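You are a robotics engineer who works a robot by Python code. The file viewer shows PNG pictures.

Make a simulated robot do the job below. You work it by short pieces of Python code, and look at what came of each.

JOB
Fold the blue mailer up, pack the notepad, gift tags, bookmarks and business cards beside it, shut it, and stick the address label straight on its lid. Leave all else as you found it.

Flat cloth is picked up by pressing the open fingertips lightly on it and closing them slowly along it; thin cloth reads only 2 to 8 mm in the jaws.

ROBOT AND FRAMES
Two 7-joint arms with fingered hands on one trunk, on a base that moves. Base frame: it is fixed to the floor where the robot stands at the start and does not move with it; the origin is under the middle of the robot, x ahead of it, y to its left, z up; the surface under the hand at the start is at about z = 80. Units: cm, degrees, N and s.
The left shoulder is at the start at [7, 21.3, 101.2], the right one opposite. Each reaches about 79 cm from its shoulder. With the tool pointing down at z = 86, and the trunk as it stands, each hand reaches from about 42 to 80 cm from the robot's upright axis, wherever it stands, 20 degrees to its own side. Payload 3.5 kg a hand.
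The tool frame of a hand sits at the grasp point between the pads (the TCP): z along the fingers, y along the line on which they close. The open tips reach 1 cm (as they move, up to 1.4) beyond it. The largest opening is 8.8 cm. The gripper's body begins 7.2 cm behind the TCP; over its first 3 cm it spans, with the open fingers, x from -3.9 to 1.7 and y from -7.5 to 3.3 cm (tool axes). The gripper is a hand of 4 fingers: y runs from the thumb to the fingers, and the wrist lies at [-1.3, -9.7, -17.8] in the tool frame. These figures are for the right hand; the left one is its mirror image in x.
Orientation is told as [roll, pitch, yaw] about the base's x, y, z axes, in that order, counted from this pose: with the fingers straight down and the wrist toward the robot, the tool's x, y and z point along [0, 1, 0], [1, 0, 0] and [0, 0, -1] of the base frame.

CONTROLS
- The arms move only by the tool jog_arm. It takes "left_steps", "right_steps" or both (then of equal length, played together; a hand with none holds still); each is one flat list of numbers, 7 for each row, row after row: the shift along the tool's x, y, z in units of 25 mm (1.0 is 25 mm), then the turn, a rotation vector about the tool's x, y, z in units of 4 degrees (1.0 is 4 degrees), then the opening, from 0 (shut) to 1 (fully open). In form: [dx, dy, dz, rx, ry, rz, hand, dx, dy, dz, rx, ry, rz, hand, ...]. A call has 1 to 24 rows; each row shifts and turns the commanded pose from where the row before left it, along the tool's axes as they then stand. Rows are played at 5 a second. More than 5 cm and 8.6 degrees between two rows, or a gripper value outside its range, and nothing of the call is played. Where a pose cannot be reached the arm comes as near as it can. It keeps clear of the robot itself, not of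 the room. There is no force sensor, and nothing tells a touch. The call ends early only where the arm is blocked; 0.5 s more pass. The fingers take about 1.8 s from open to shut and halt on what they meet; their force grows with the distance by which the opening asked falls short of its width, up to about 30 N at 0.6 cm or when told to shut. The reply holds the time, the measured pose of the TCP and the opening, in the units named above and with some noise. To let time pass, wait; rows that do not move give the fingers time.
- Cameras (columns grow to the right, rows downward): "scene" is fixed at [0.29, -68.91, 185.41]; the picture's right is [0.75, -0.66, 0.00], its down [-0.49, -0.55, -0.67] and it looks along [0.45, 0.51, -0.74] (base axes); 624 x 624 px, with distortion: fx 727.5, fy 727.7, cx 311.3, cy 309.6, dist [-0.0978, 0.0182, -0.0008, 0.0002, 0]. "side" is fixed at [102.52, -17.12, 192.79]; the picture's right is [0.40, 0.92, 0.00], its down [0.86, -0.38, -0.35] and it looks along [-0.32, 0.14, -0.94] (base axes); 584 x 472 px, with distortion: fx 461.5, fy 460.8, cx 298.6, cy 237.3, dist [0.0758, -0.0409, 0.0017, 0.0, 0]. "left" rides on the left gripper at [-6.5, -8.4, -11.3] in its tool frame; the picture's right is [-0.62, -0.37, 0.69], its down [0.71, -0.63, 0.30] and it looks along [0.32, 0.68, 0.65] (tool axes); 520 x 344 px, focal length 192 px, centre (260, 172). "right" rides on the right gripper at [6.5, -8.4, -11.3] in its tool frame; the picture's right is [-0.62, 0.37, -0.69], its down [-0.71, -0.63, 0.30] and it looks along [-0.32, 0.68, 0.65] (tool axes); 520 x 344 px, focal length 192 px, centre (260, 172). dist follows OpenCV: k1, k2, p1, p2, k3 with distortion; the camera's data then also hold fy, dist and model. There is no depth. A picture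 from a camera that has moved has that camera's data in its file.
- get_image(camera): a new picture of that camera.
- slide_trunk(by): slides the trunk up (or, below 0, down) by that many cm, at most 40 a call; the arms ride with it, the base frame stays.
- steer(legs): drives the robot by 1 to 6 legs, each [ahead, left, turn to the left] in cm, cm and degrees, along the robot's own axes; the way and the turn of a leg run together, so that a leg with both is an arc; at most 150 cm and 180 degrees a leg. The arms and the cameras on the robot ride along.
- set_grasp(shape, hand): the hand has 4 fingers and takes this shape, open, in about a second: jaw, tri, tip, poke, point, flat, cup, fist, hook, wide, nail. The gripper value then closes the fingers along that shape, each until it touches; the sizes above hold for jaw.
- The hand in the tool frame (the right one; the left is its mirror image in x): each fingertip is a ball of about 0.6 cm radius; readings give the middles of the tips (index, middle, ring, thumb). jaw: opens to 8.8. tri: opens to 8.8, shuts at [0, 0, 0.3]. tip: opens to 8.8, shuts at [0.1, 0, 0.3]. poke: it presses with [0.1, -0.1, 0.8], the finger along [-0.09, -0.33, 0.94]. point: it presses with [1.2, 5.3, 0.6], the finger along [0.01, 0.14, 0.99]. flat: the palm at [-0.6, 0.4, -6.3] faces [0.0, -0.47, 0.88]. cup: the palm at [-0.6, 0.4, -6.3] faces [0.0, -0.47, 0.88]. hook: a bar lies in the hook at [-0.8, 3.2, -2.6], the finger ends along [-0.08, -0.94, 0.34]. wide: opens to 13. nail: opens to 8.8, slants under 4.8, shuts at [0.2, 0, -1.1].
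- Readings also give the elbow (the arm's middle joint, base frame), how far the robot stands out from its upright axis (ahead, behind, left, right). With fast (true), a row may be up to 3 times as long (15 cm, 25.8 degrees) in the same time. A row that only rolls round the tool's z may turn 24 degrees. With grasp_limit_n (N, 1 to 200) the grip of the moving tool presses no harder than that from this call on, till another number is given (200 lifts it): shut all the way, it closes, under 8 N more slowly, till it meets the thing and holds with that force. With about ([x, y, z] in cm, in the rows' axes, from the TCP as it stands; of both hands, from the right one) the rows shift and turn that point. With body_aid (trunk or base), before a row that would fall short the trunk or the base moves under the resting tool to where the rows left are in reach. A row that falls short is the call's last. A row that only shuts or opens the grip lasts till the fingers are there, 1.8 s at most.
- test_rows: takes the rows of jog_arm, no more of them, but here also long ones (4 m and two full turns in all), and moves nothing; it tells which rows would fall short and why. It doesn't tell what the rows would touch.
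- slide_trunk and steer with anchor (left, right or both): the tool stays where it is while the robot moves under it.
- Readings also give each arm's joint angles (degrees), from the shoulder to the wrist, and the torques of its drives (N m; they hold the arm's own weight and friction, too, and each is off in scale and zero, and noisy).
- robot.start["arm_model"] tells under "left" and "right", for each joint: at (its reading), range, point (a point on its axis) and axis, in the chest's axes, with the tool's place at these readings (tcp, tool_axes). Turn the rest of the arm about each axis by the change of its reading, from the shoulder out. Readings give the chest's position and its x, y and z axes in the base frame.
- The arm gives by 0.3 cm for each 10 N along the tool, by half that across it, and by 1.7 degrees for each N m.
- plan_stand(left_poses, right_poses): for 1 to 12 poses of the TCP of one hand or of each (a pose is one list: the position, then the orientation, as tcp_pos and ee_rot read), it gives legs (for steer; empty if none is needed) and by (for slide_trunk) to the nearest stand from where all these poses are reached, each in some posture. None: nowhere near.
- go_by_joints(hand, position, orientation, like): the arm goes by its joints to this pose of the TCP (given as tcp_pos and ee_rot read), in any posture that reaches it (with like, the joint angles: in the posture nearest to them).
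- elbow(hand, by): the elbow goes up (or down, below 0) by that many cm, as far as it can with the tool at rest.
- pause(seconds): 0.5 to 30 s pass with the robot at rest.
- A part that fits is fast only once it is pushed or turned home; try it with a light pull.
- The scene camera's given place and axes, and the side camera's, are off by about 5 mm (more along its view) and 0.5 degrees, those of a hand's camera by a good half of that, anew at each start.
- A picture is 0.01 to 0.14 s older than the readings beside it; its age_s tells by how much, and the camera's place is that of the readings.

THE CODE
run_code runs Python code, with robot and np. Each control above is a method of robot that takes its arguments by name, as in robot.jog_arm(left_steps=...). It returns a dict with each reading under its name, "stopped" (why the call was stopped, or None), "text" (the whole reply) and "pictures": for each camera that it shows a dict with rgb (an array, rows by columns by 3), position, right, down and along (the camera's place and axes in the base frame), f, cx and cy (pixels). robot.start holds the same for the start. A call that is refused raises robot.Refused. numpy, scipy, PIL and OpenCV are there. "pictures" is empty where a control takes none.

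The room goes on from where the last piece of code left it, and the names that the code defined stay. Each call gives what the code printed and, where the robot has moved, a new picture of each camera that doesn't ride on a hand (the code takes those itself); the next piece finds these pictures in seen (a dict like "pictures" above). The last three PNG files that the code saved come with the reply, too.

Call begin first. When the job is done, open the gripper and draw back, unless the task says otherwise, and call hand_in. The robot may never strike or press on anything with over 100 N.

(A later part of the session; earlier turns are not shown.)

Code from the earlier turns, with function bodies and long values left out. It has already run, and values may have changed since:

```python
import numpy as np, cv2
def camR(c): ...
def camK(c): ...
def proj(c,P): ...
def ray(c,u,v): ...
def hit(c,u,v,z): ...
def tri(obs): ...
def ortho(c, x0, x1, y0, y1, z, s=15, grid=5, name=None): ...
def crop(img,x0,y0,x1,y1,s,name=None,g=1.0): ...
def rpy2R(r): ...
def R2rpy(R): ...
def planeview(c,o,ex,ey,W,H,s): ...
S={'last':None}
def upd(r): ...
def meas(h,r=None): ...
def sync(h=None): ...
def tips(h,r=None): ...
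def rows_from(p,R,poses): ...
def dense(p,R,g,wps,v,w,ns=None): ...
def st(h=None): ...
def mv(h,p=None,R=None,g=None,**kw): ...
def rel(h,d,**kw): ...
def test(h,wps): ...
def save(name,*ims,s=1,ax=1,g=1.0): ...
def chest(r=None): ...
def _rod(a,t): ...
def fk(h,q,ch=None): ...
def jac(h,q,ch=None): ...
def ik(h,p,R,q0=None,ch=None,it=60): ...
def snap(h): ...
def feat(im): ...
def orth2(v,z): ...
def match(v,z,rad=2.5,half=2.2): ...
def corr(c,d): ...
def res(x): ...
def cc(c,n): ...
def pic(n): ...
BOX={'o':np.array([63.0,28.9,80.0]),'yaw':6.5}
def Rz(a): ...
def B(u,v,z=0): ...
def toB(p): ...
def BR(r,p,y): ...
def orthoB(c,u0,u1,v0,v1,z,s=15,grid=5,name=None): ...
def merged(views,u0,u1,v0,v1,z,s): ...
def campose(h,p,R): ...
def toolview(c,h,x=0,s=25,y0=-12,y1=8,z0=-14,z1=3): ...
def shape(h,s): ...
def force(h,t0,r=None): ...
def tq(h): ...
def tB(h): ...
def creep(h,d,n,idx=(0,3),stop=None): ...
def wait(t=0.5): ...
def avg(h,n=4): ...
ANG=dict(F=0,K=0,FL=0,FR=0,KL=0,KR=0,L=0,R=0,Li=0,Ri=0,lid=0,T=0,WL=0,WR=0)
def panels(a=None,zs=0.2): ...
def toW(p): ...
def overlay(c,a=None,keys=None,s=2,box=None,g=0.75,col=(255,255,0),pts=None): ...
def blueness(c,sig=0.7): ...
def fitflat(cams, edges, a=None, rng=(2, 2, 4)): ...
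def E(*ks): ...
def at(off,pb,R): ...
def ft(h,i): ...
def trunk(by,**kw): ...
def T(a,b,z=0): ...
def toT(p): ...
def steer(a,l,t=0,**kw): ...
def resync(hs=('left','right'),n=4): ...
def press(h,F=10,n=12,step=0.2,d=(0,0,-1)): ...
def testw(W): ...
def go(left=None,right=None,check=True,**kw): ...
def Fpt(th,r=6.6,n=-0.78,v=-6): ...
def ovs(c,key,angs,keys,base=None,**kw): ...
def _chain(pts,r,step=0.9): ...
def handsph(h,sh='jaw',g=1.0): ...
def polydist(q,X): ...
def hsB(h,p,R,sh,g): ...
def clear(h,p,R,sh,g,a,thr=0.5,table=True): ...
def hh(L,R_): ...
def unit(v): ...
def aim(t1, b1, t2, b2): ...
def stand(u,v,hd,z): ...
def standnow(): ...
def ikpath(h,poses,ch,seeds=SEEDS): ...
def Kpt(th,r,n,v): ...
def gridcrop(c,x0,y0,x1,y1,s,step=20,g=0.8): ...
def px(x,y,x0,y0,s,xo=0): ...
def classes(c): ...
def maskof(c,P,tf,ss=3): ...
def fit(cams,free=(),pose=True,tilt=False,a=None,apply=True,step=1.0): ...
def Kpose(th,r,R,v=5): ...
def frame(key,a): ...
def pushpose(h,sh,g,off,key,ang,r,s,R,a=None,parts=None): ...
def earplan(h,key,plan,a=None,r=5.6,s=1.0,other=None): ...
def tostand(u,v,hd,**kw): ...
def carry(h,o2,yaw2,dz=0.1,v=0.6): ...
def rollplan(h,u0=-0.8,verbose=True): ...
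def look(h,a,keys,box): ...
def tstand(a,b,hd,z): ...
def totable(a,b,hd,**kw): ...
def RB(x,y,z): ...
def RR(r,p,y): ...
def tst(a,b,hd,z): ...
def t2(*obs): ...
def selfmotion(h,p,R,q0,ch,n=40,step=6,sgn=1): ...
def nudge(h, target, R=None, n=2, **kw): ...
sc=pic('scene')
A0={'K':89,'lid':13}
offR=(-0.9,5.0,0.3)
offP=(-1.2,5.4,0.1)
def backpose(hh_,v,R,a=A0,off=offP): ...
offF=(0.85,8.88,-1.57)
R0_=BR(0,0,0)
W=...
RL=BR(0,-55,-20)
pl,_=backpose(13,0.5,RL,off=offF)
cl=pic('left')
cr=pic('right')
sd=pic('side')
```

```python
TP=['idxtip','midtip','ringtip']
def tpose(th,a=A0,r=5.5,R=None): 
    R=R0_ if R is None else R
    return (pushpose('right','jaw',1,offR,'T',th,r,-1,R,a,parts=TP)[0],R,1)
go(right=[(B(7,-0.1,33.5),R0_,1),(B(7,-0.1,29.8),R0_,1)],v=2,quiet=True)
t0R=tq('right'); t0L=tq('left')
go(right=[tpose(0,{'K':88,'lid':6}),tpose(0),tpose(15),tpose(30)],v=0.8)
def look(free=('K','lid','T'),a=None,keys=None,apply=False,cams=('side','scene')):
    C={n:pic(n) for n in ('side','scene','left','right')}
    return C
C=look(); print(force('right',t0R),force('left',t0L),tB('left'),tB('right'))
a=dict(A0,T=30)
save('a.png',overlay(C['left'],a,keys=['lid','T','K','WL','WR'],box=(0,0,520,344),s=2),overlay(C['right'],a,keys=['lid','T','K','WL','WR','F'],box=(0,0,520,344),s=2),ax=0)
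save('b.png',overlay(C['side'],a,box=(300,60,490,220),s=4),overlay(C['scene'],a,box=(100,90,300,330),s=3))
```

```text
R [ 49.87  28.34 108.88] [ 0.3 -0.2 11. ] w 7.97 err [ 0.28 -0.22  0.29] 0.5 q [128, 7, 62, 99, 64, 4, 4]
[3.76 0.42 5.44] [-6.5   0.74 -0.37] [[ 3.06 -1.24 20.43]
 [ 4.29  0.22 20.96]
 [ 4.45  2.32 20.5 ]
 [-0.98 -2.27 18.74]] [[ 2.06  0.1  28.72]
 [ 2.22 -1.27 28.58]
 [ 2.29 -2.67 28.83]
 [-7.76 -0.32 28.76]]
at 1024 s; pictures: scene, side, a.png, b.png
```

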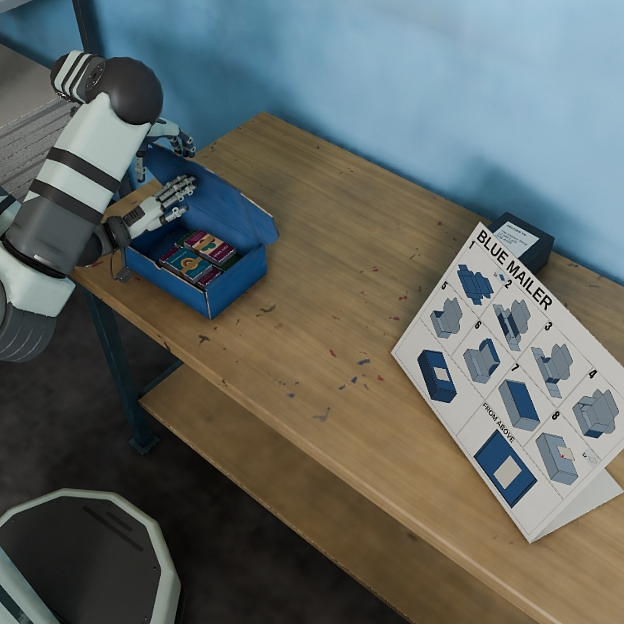

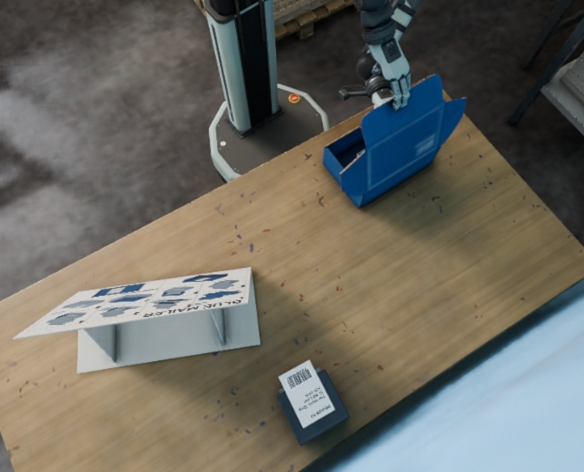

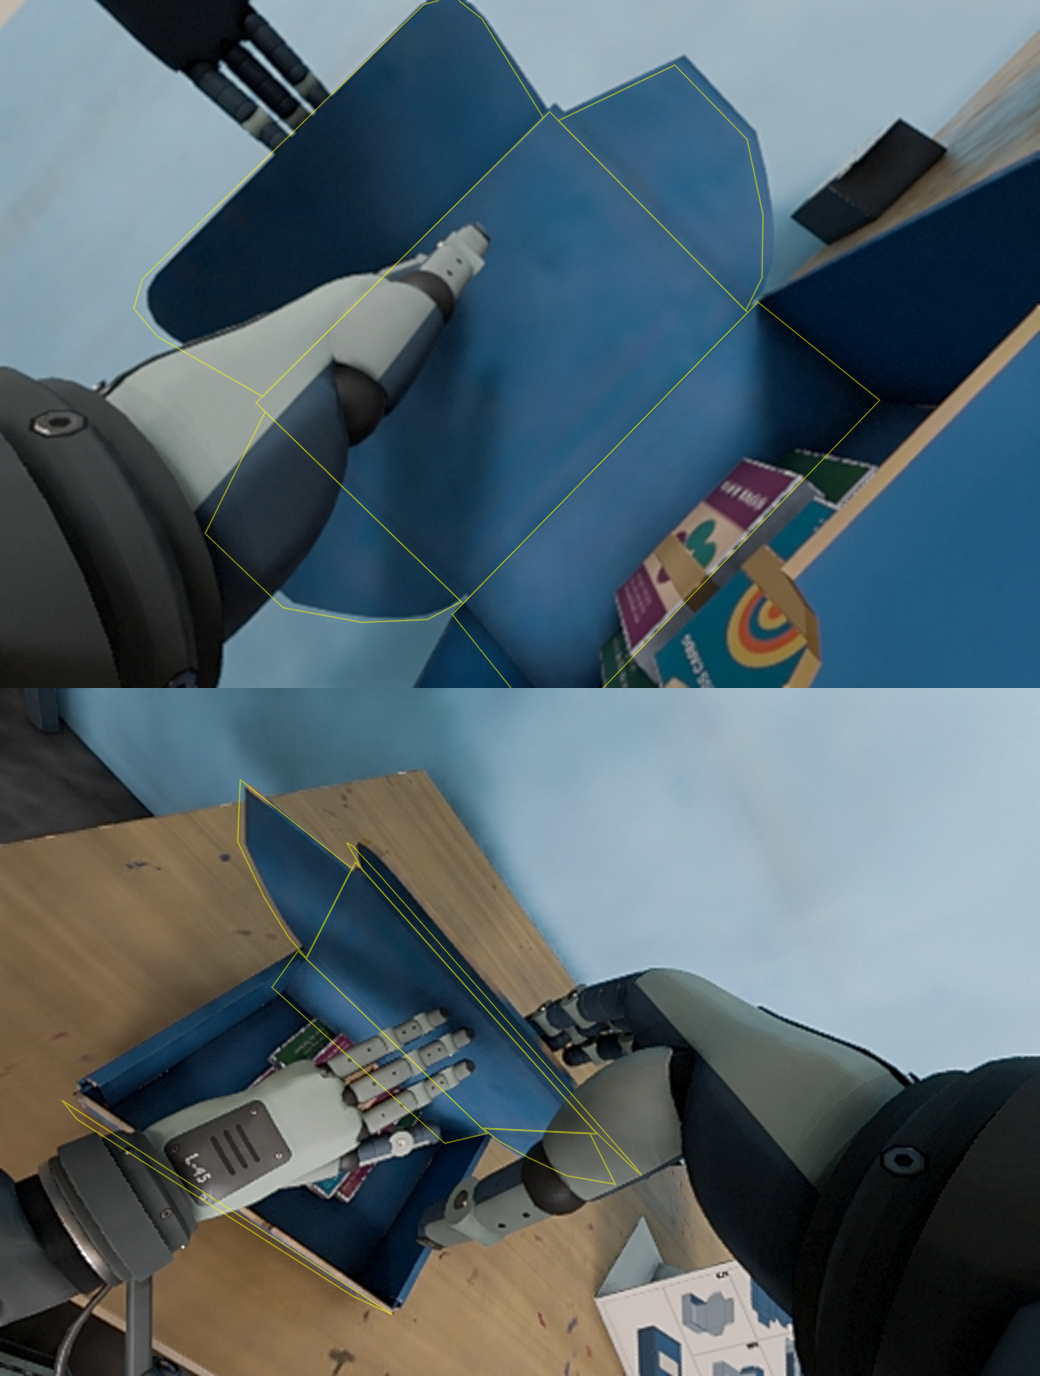

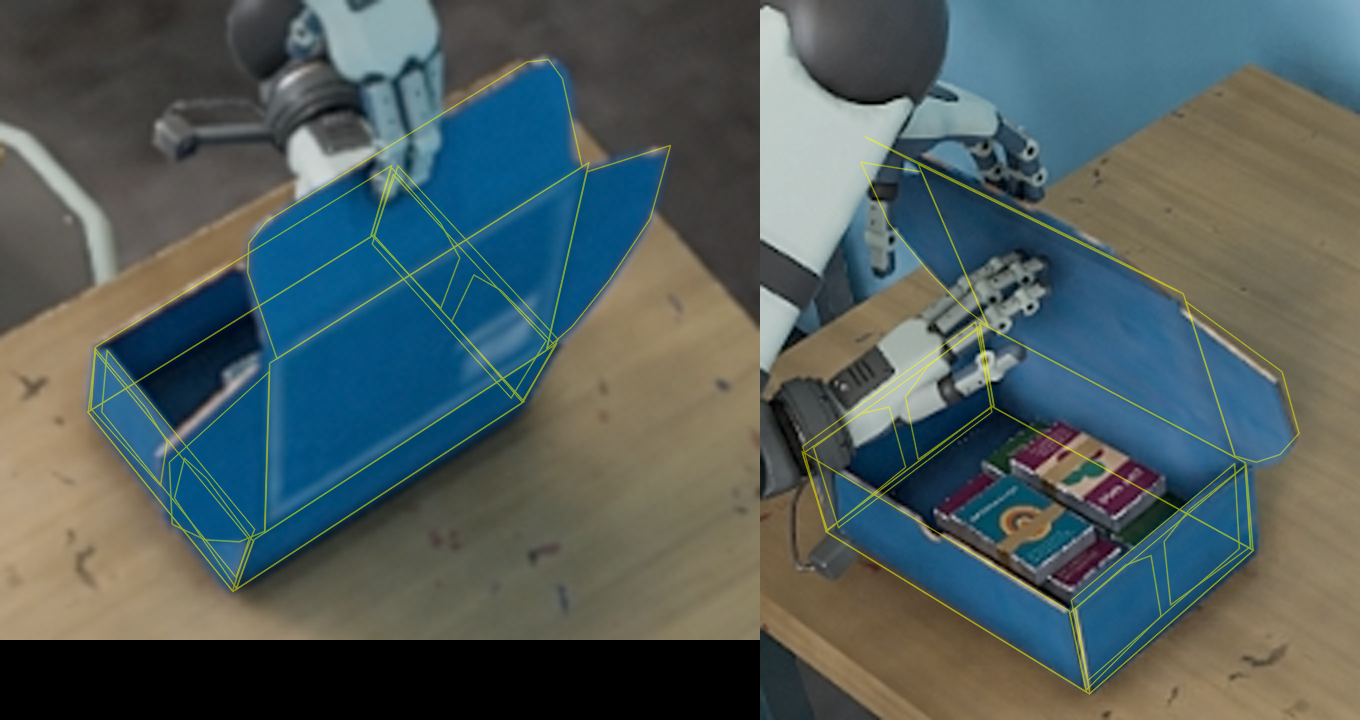

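```python
A1={'K':88,'lid':16}
go(right=[tpose(45,A1),tpose(58,A1),tpose(70,A1)],v=0.6)
C=look(); print(force('right',t0R),force('left',t0L),tB('left'),tB('right'))
def show(C,a):
    save('a.png',overlay(C['left'],a,keys=['lid','T','K','WL','WR','F'],box=(0,0,520,344),s=2),overlay(C['right'],a,keys=['lid','T','K','WL','WR','F'],box=(0,0,520,344),s=2),ax=0)
    save('b.png',overlay(C['side'],a,box=(300,60,490,220),s=4),overlay(C['scene'],a,box=(100,90,300,330),s=3))
a=dict(A1,T=66); fit([C['side'],C['scene']],free=('K','lid','T'),a=a,apply=False); show(C,a)
```

```text
R [ 47.16  27.95 105.4 ] [ 0.3 -0.3 11.3] w 7.95 err [ 0.19 -0.08  0.21] 0.4 q [125, 7, 62, 106, 65, 10, 11]
[1.56 0.68 8.97] [-6.3   0.13  0.03] [[ 3.2  -1.51 20.56]
 [ 4.62  0.1  20.79]
 [ 4.6   2.05 20.63]
 [-0.84 -2.52 18.86]] [[ -1.32   0.26  24.99]
 [ -0.5   -1.09  25.11]
 [ -0.43  -2.49  25.36]
 [-10.5   -0.2   25.27]]
fit {'x': 0.79, 'y': 0.04, 'yaw': -0.74, 'K': 89.91, 'lid': 16.51, 'T': 60.45}
at 1029 s; pictures: scene, side, a.png, b.png
```

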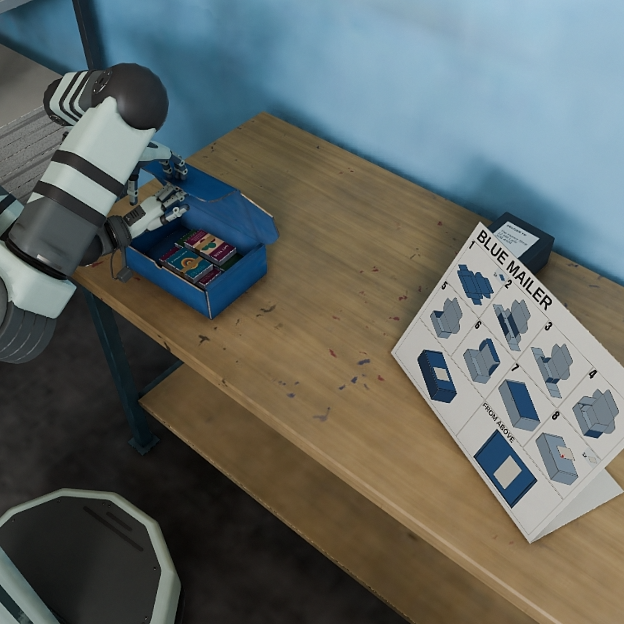

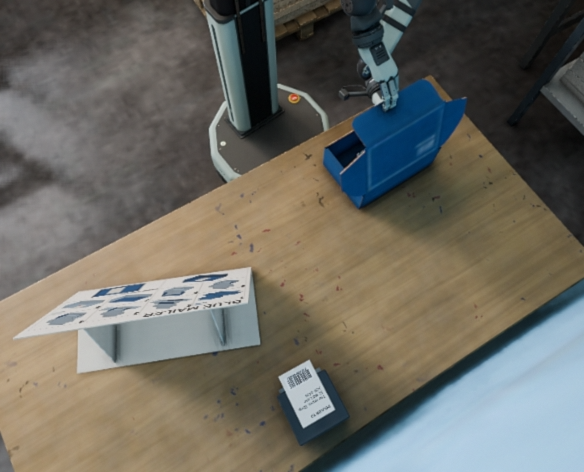

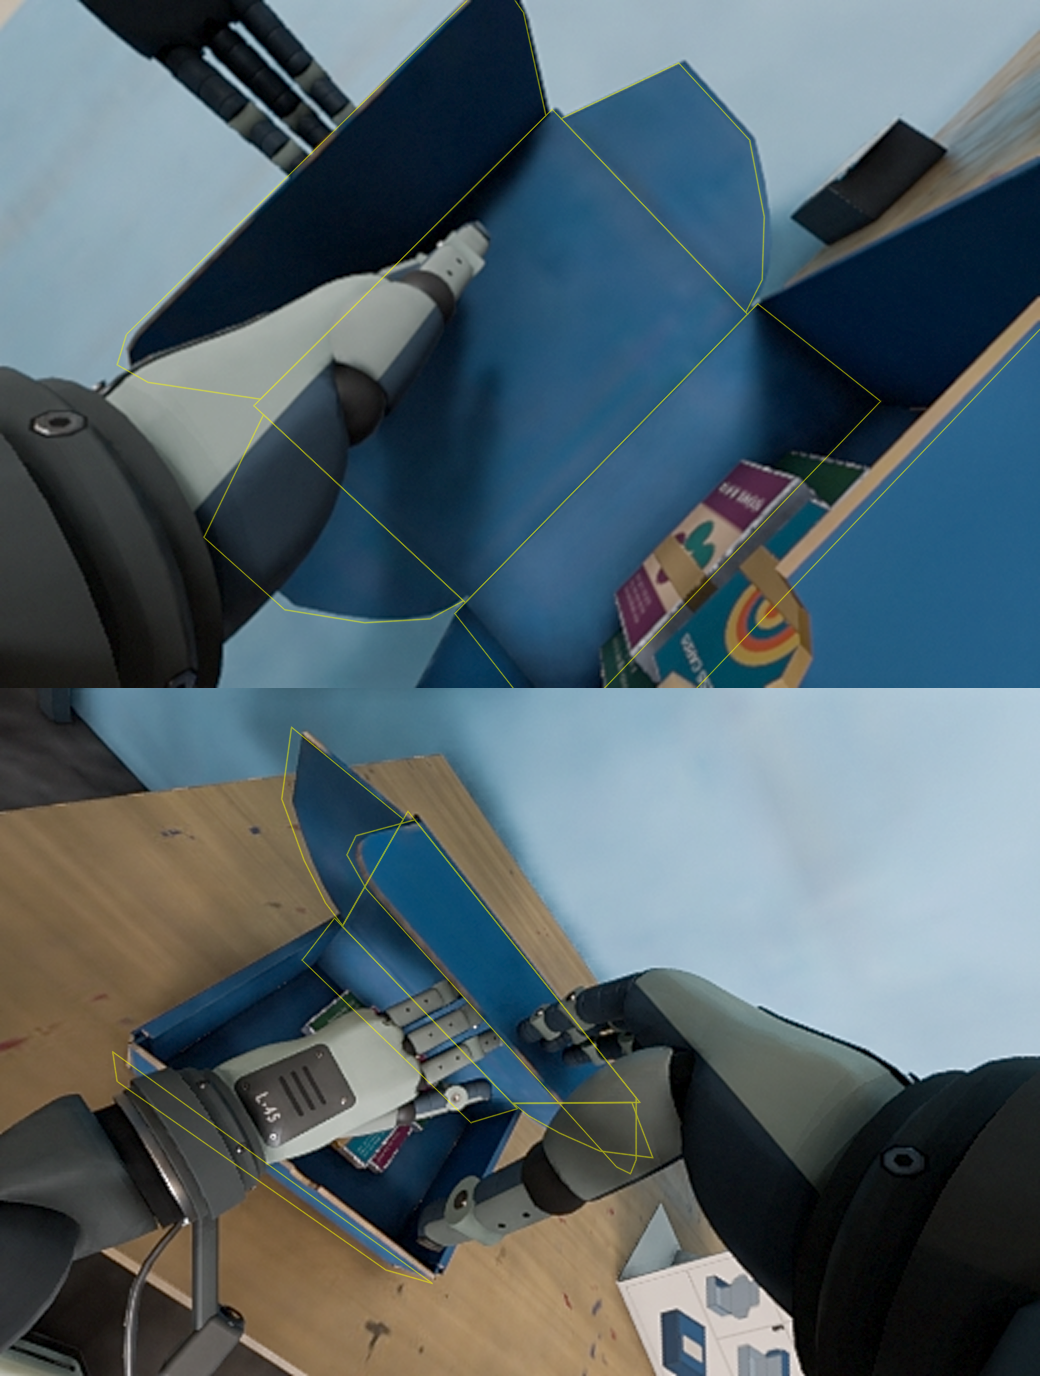

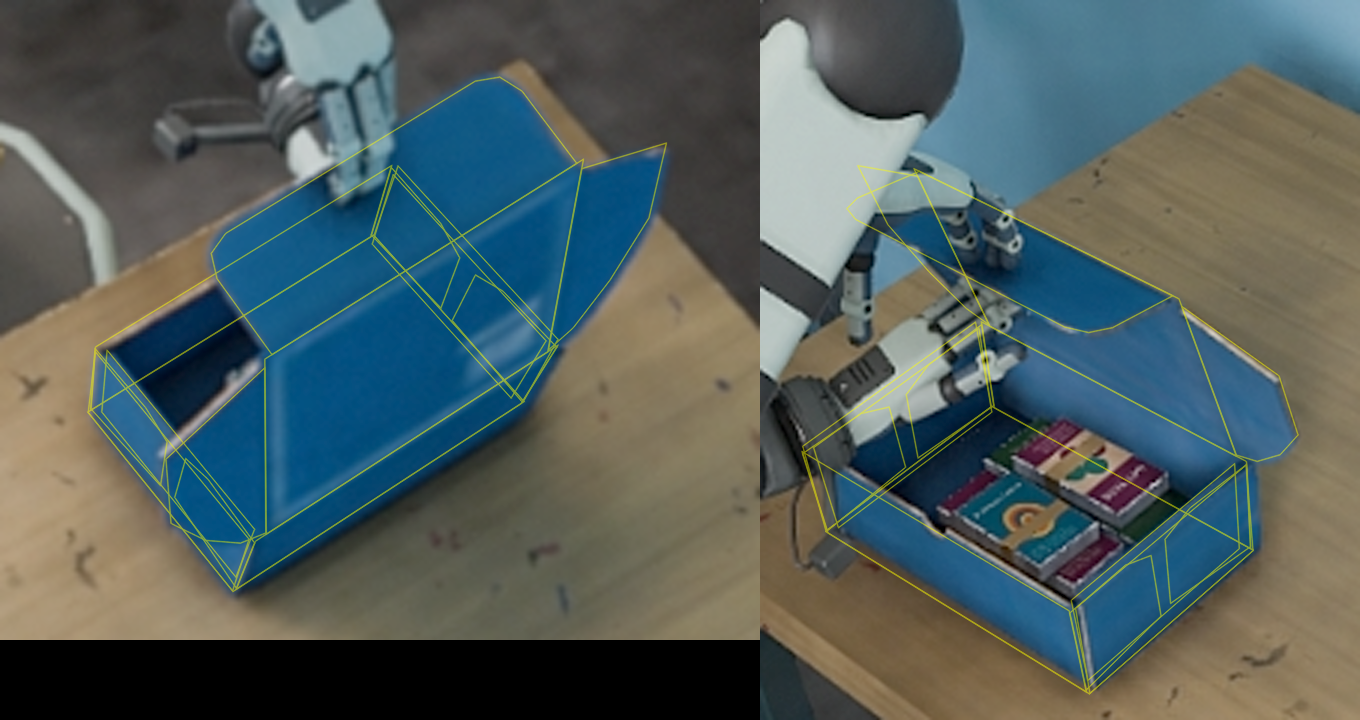

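```python
A1={'K':88,'lid':15}
go(right=[tpose(82,A1),tpose(94,A1),tpose(104,A1)],v=0.6)
C=look(); print(force('right',t0R),force('left',t0L),tB('left'),tB('right'))
a=dict(A1,T=98); fit([C['side'],C['scene']],free=('K','lid','T'),a=a,apply=False); show(C,a)
```

```text
R [ 47.46  27.97 102.39] [ 0.1 -0.3 11.1] w 8.19 err [ 0.08 -0.15  0.28] 0.4 q [121, 5, 60, 105, 63, 14, 11]
[ 0.06 -0.03  7.75] [-2.24  0.54  0.57] [[ 3.43 -1.22 20.6 ]
 [ 4.82  0.37 20.98]
 [ 4.81  2.34 20.67]
 [-0.62 -2.25 18.94]] [[ -0.33   0.28  22.17]
 [ -0.19  -1.25  22.07]
 [ -0.14  -2.55  22.35]
 [-10.2   -0.22  22.26]]
fit {'x': 0.76, 'y': 0.03, 'yaw': -0.83, 'K': 87.5, 'lid': 18.21, 'T': 96.35}
at 1034 s; pictures: scene, side, a.png, b.png
```

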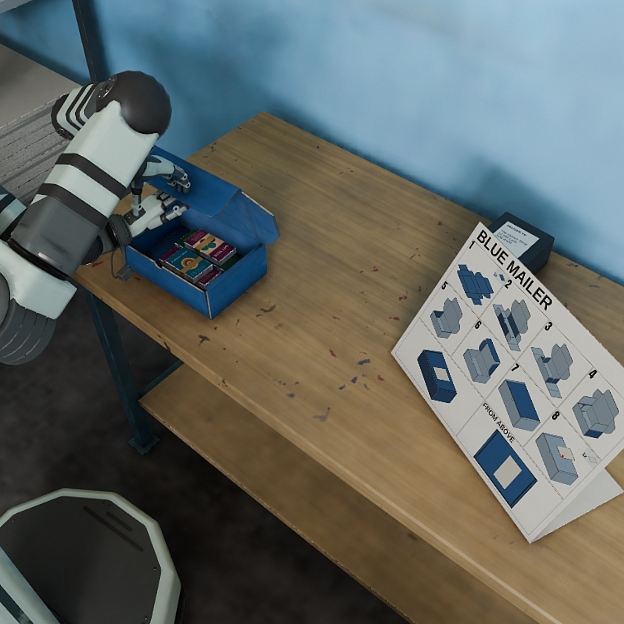

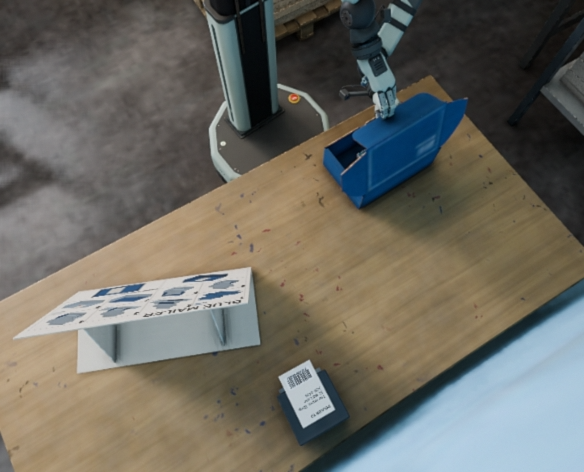

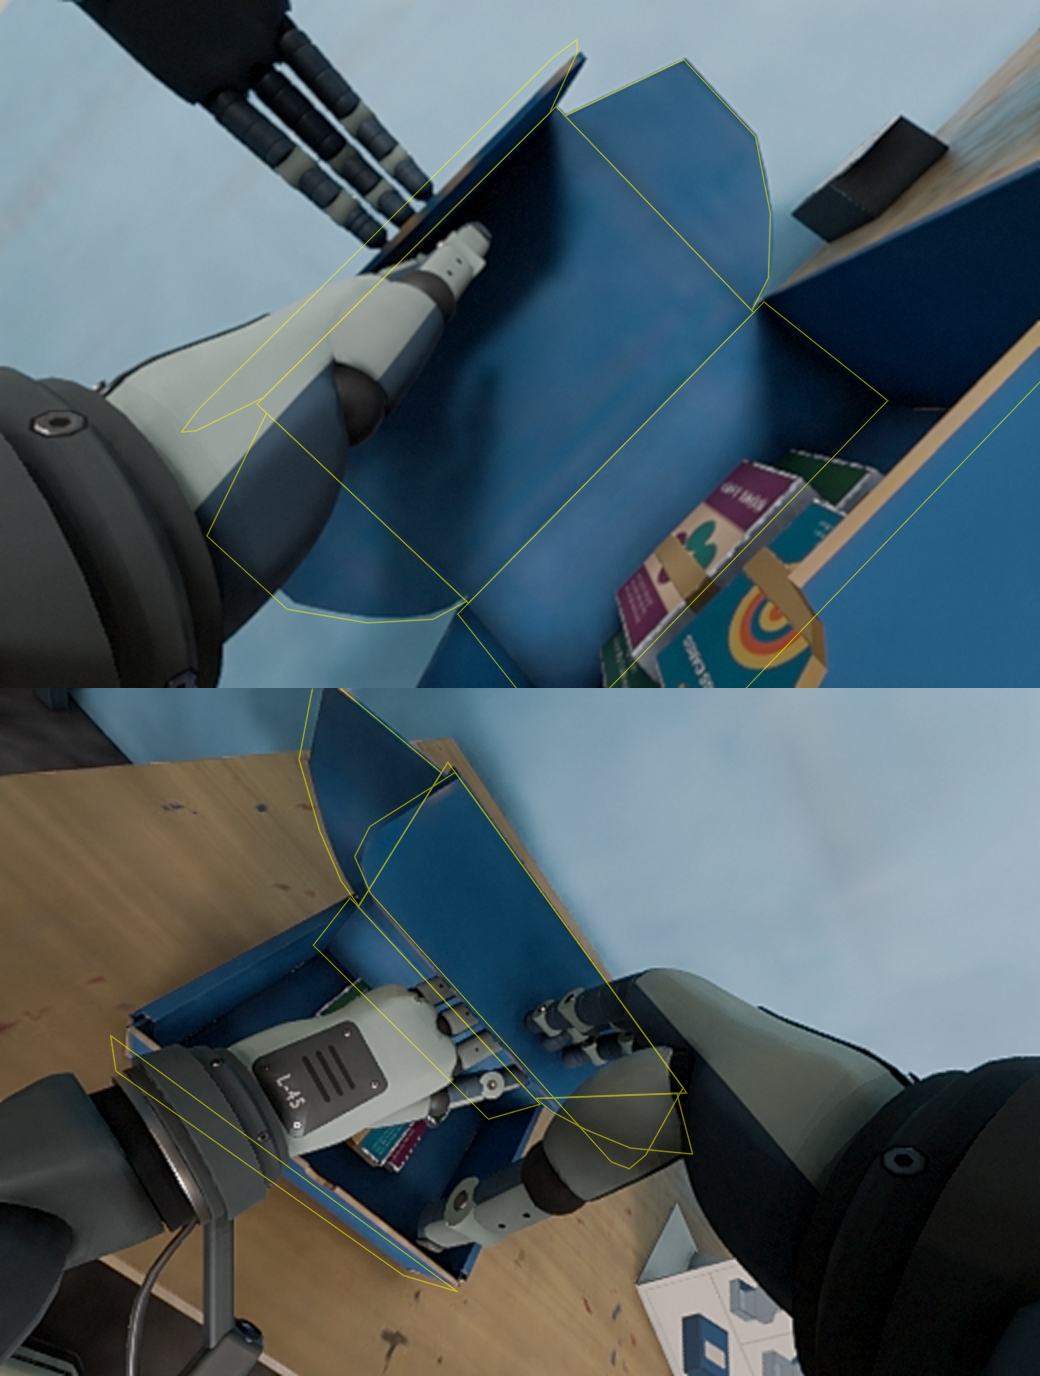

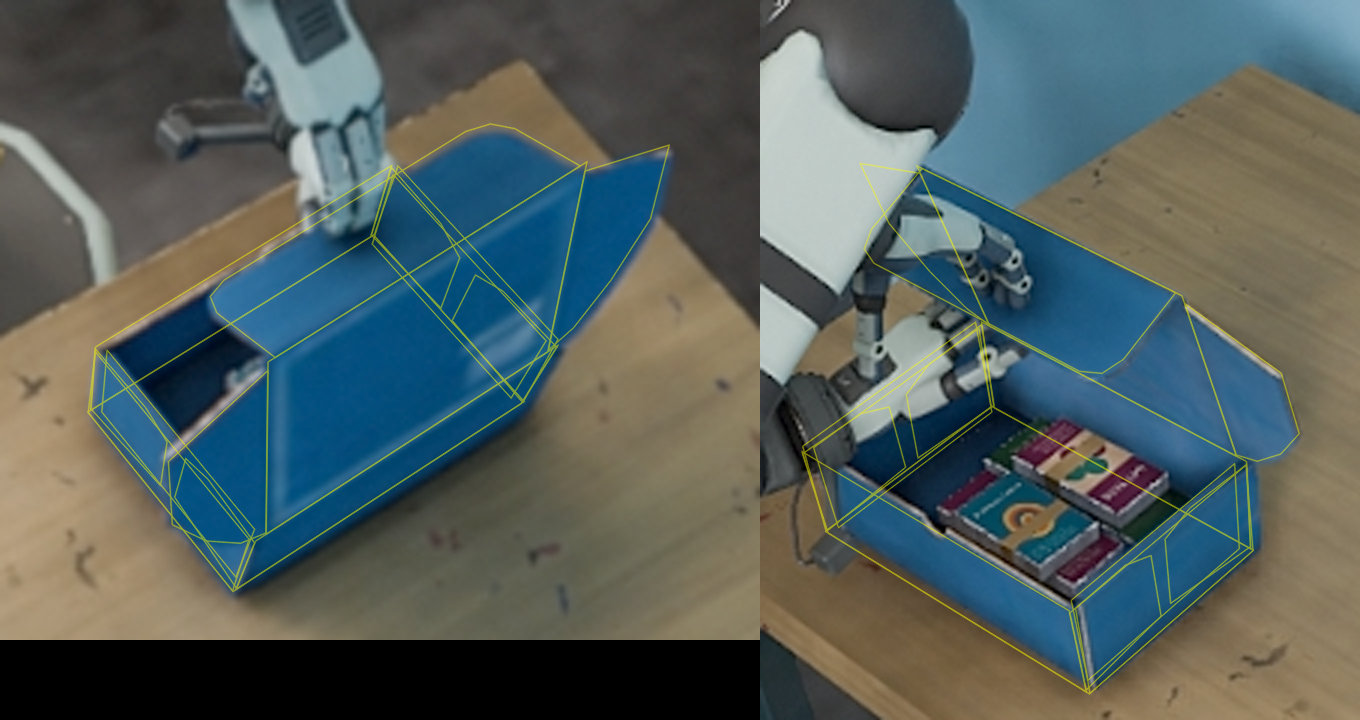

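```python
go(right=[tpose(88,A1),tpose(70,{'K':88,'lid':11}),tpose(55,{'K':88,'lid':6}),(B(-3,0,33),R0_,1),(B(-8,-16,33),BR(0,0,10),1)],v=1.2)
go(left=[(pl+Rz(BOX['yaw'])@[-8,3,2],RL,1)],v=2)
C=look(); fit([C['side'],C['scene']],free=('K','lid','T'),a=dict(K=87,lid=3,T=62),apply=True); show(C,{})
```

```text
R [ 47.76  11.96 112.89] [ 0.5  0.1 20.9] w 8.11 err [-0.12 -0.04 -0.11] 0.7 q [140, 44, 60, 125, 63, 2, -18]
L [45.09 31.61 94.72] [  0.  -54.7  -8.6] w 0.0 err [ 0.09 -0.22  0.29] 0.3 q [51, 32, 64, 109, -75, 29, -146]
fit {'x': 0.8, 'y': 0.01, 'yaw': -0.94, 'K': 87.88, 'lid': 6.92, 'T': 67.25}
  box [53.38 29.27 80.  ] 10.4 table [ 16.51 -30.39]
at 1046 s; pictures: scene, side, a.png, b.png
```

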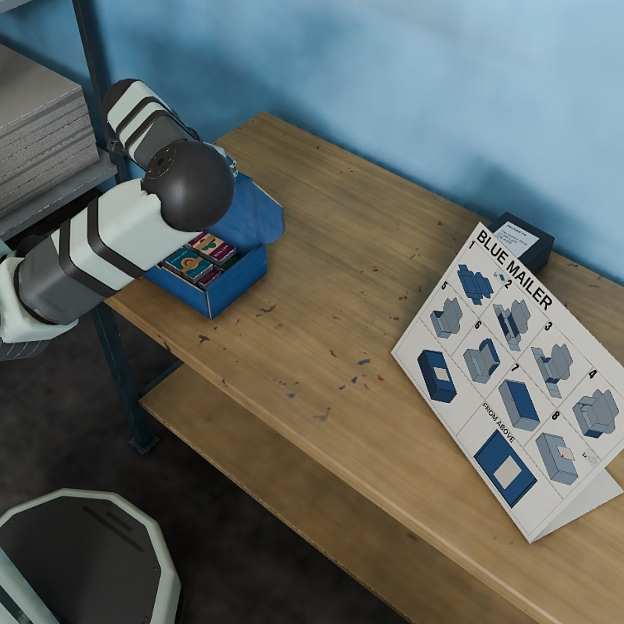

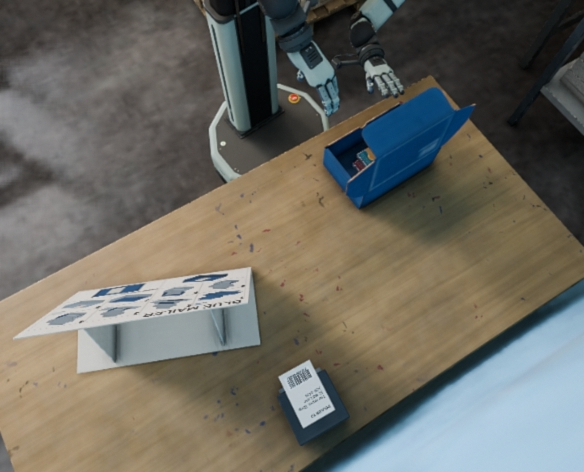

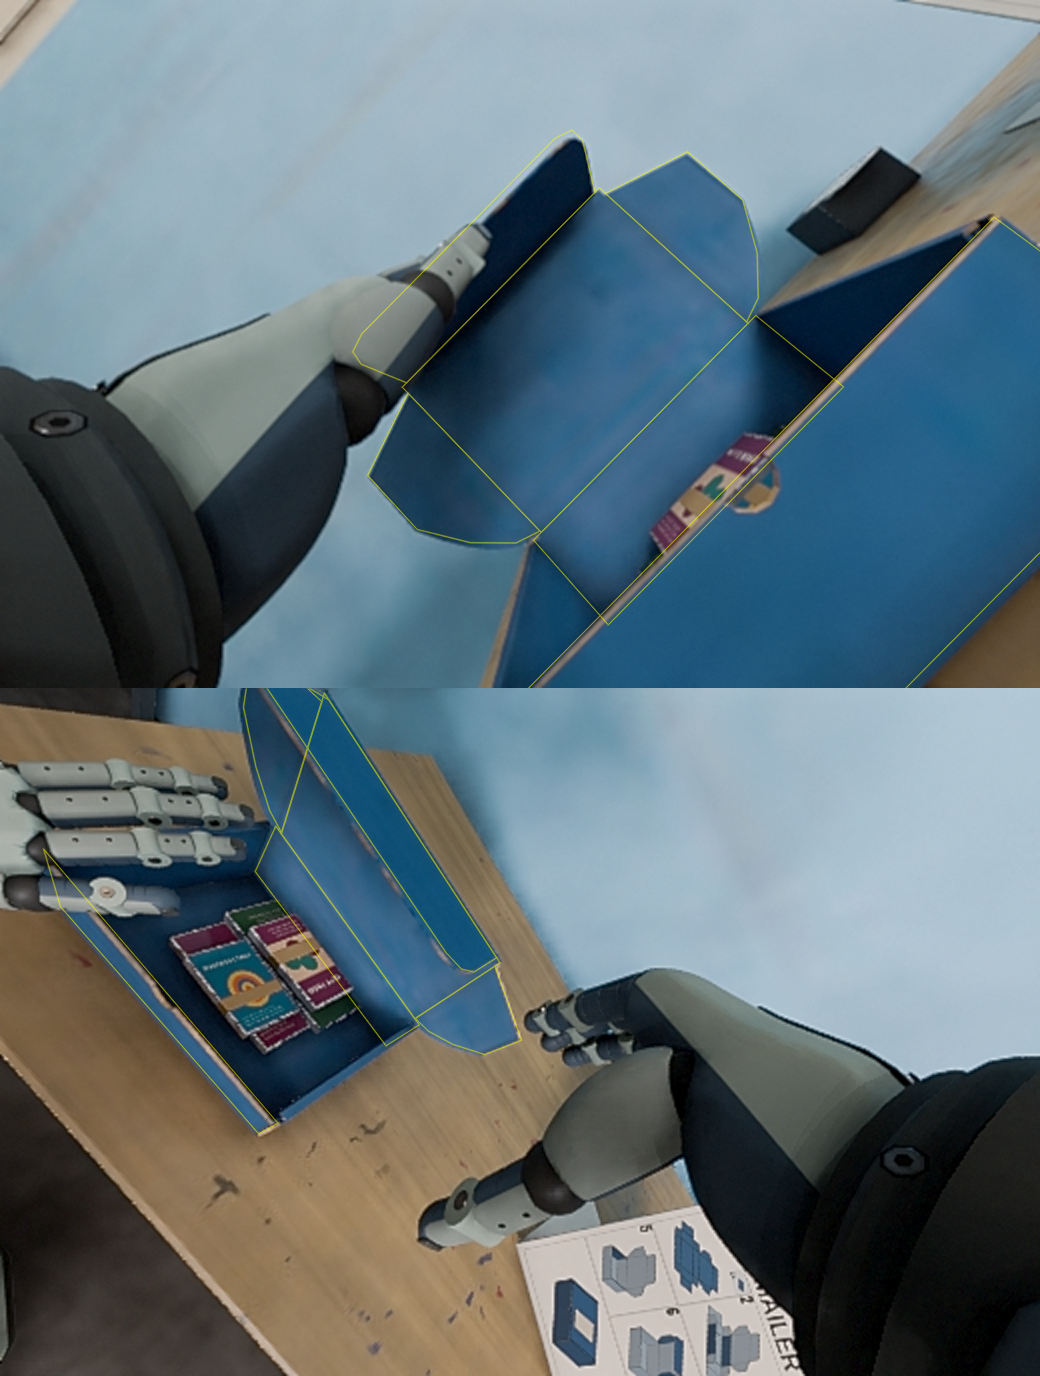

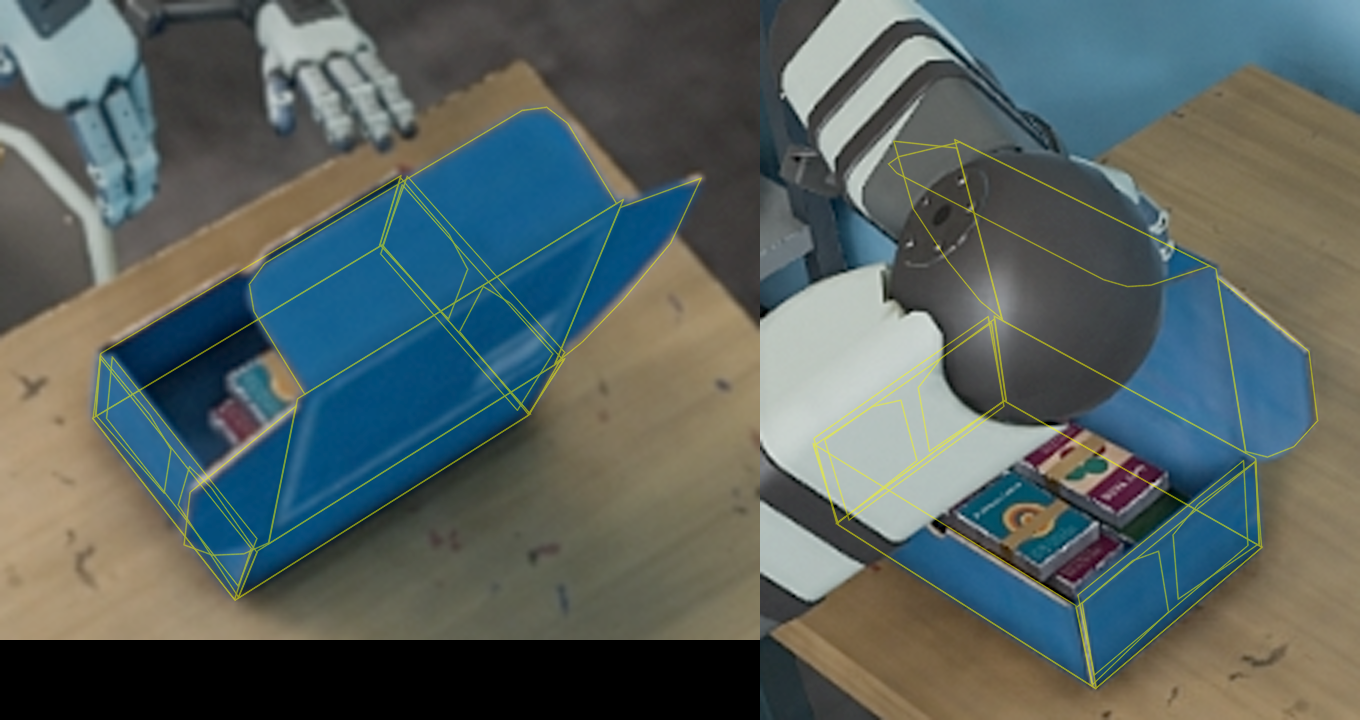

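```python
ANG['T']=68
def sideR(h,down=0,yw=0):
    t=1 if h=='right' else -1
    c,s=np.cos(np.radians(down)),np.sin(np.radians(down))
    R=aim((0,0,1),(0,t*c,-s),(0,1,0),(1,0,0)); return Rz(yw*t)@R
def offI(h): return (0.5 if h=='right' else -0.5,4.9,0.2)
def wpose(h,th,lid=10,r=5.8,hh_=7.6,R=None,gap=0.75):
    k='WR' if h=='right' else 'WL'; R=sideR(h,15) if R is None else R
    o,e,d,n=frame(k,{'lid':lid,k:th}); return at(offI(h),o+e*(hh_-7.72)+d*r-n*gap,R),R,1
offK={'left':(-0.1,-0.1,0.3),'right':(0.1,-0.1,0.3)}
for pit,yw in ((-20,-40),(-25,-45),(-20,-55)):
    RH=BR(0,pit,yw); ph=at(offK['left'],(-0.8,0.5,3.95),RH)
    print(pit,yw,[clear('left',ph,RH,'poke',1,{'lid':l},1.5) for l in (7,25)],testw({'left':[(ph+[0,0,10]+Rz(BOX['yaw'])@[-4,4,0],RH,1),(ph,RH,1)]}))
for th in (0,30,60,90,102):
    p,R,g=wpose('right',th); a={'lid':10,'WR':th}
    print(th,toB(p),clear('right',p,R,'tip',1,a,1.0),hh((ph,RH,'poke',1),(p,R,'tip',1)))
p,R,g=wpose('right',0,lid=0)
print(testw({'right':[(B(-5,-26,24),R,1),(p+Rz(BOX['yaw'])@[1,-6,0],R,1),(p,R,1)]+[wpose('right',t) for t in (30,60,100)]}))
```

```text
-20 -40 ['', ''] every row is in reach
-25 -45 ['', ''] every row is in reach
-20 -55 ['', ''] every row is in reach
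0 [  3.34 -17.62  15.25] WR:idxtip0.1,idx0.6 (np.float64(16.6), 'palm', 'thumbtip')
30 [  0.37 -17.22  14.84] WR:idxtip0.0 (np.float64(16.4), 'palm', 'thumbtip')
60 [ -2.01 -15.37  14.51] WR:idxtip-0.0 (np.float64(14.6), 'palm', 'idxtip')
90 [ -3.15 -12.57  14.35] WR:idxtip-0.1 (np.float64(11.7), 'palm', 'idxtip')
102 [ -3.18 -11.35  14.35] WR:idxtip-0.1 (np.float64(10.5), 'palm', 'idxtip')
every row is in reach
at 1049 s; pictures: scene, side
```

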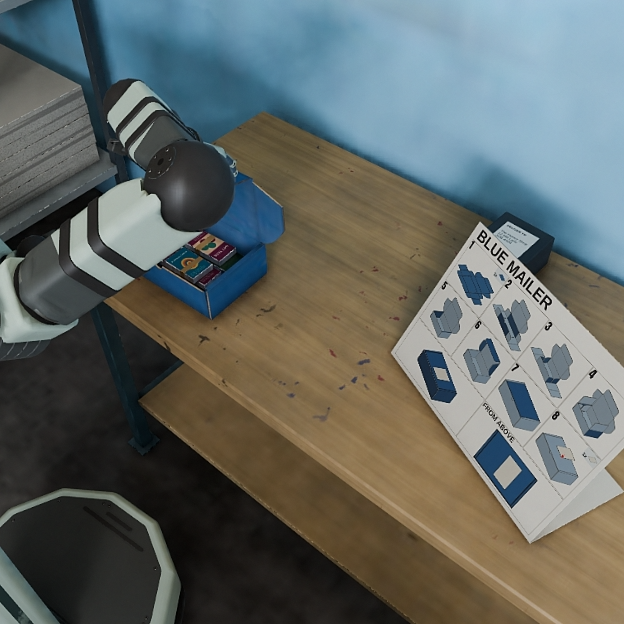

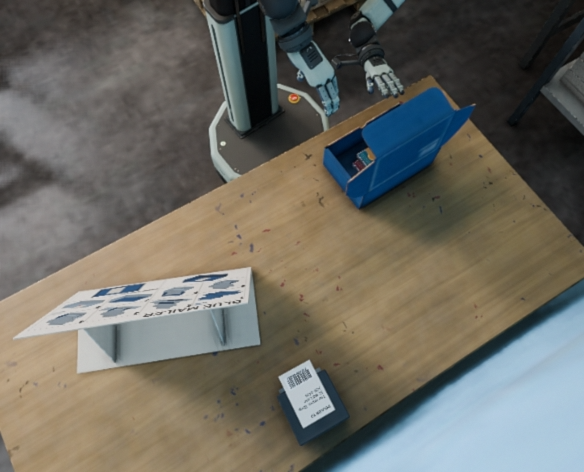

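```python
shape('left','poke'); shape('right','tip'); resync(n=2)
RH=BR(0,-20,-45); ph=at(offK['left'],(-0.8,0.5,3.95),RH)
Rr=sideR('right',15); p0,_,_=wpose('right',0,lid=-1)
go(right=[(B(-5,-26,24),Rr,1),(p0+Rz(BOX['yaw'])@[0,-6,0],Rr,1)],w=8)
go(left=[(ph+[0,0,10]+Rz(BOX['yaw'])@[-4,4,0],RH,1),(ph+[0,0,4],RH,1),(ph+[0,0,0.8],RH,1)],v=2)
print(tB('left'),S['last']['left_fingertips'],tB('right'),toB(S['last']['right_elbow']))
C=look(); show(C,{})
```

```text
R [62.17  6.94 94.94] [74.8  0.2 10.8] w 7.95 err [-0.2   0.03 -0.23] 0.5 q [72, 51, 57, 58, -41, -34, -3]
L [52.44 29.52 84.92] [  0.1 -20.2 -34.8] w 0.0 err [-0.11 -0.19 -0.15] 0.3 q [76, 26, 64, 84, -2, 13, -93]
[[-1.05  0.32  4.71]
 [-1.64  2.05  8.57]
 [-0.94  3.4   9.03]
 [-2.3   1.06  8.  ]] [[-0.19, -0.13, 0.18], [0.62, -0.34, -4.01], [2.07, -0.61, -4.6], [-0.55, -0.31, -3.4]] [[  9.56 -23.5   14.92]
 [  4.42 -27.65  15.27]
 [  4.13 -28.7   14.23]
 [ -0.23 -23.6   15.04]] [-28.31 -42.56  35.12]
at 1062 s; pictures: scene, side, a.png, b.png
```

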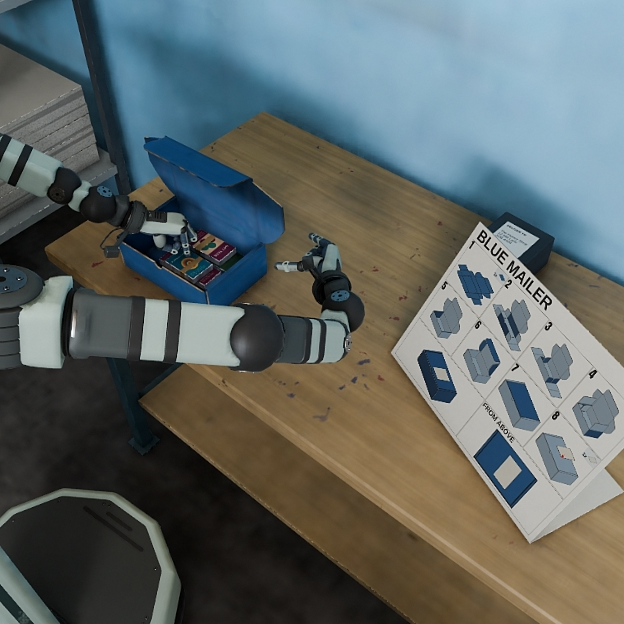

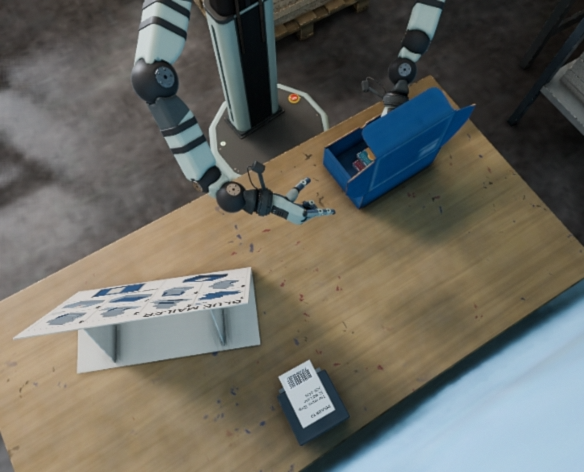

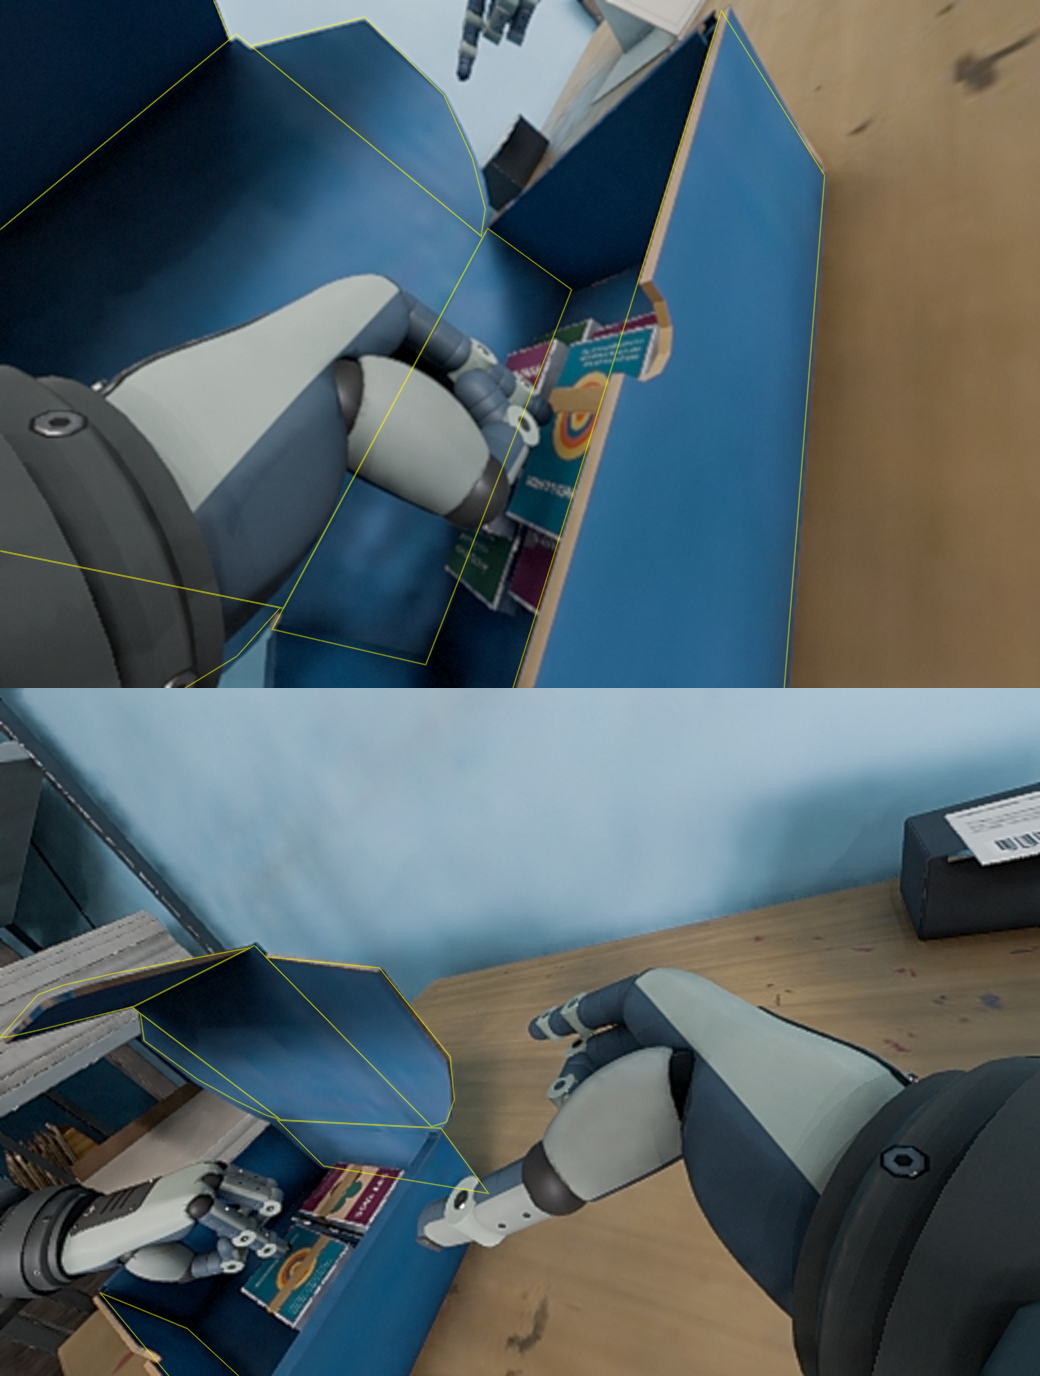

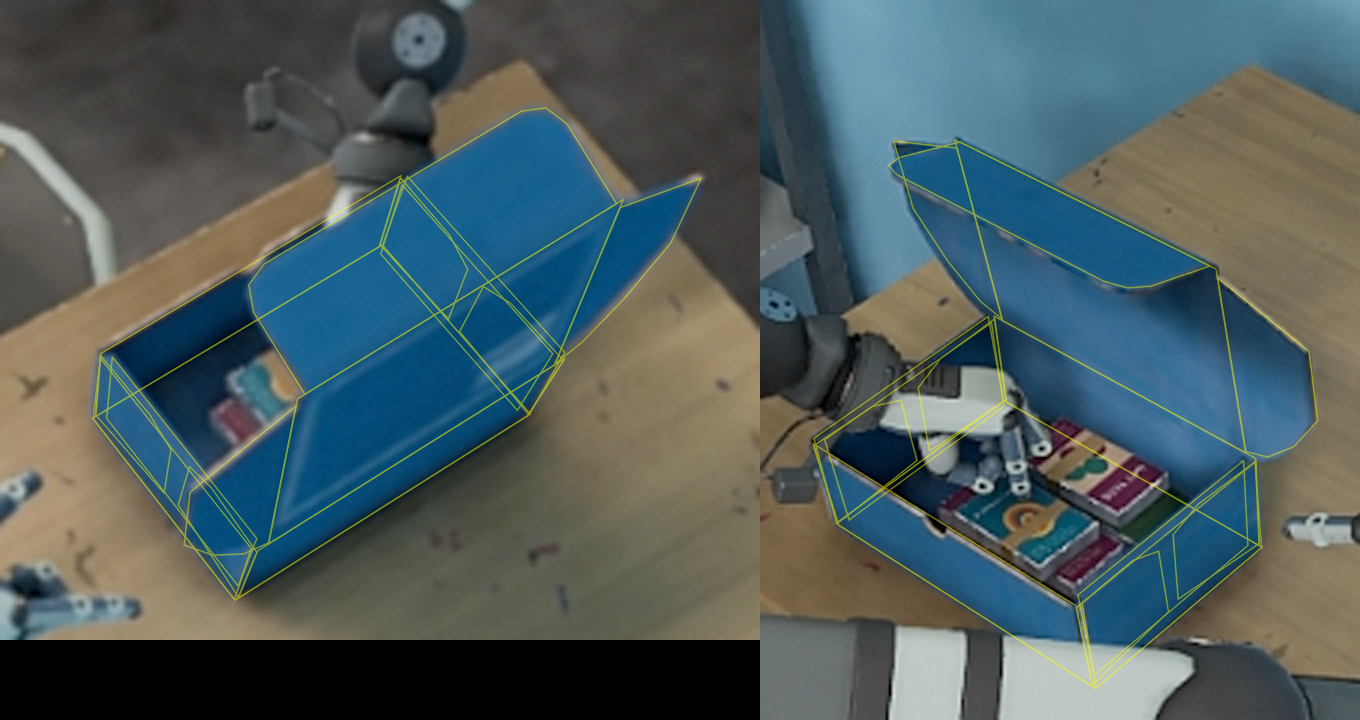

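```python
press('left',14,n=14,step=0.2); print(tB('left')[0])
go(right=[(p0,Rr,1)],v=1.5,quiet=True); t0R=tq('right'); t0L=tq('left')
go(right=[wpose('right',t,lid=l) for t,l in ((0,7),(15,10),(30,11),(45,11),(58,11))],v=0.6)
C=look(); print(force('right',t0R),force('left',t0L),tB('left')[0],tB('right')[0])
a=dict(lid=15,WR=50); fit([C['side'],C['scene']],free=('lid','WR'),a=a,apply=False); show(C,a)
```

```text
press left steps 10 F 14.6 give 0.79 tips z [3.47 7.34 7.8  6.78]
[-0.65  0.41  3.47]
R [54.17 13.35 94.48] [74.7  0.1 10.6] w 7.56 err [-0.04 -0.28  0.05] 0.4 q [77, 56, 51, 88, -36, -15, -19]
[ 2.4  -3.89  0.98] [-2.68  1.49  1.89] [-0.73  0.42  3.51] [  2.79 -15.55  14.43]
fit {'x': -0.03, 'y': 0.1, 'yaw': 0.93, 'lid': 12.91, 'WR': 54.34}
at 1078 s; pictures: scene, side, a.png, b.png
```

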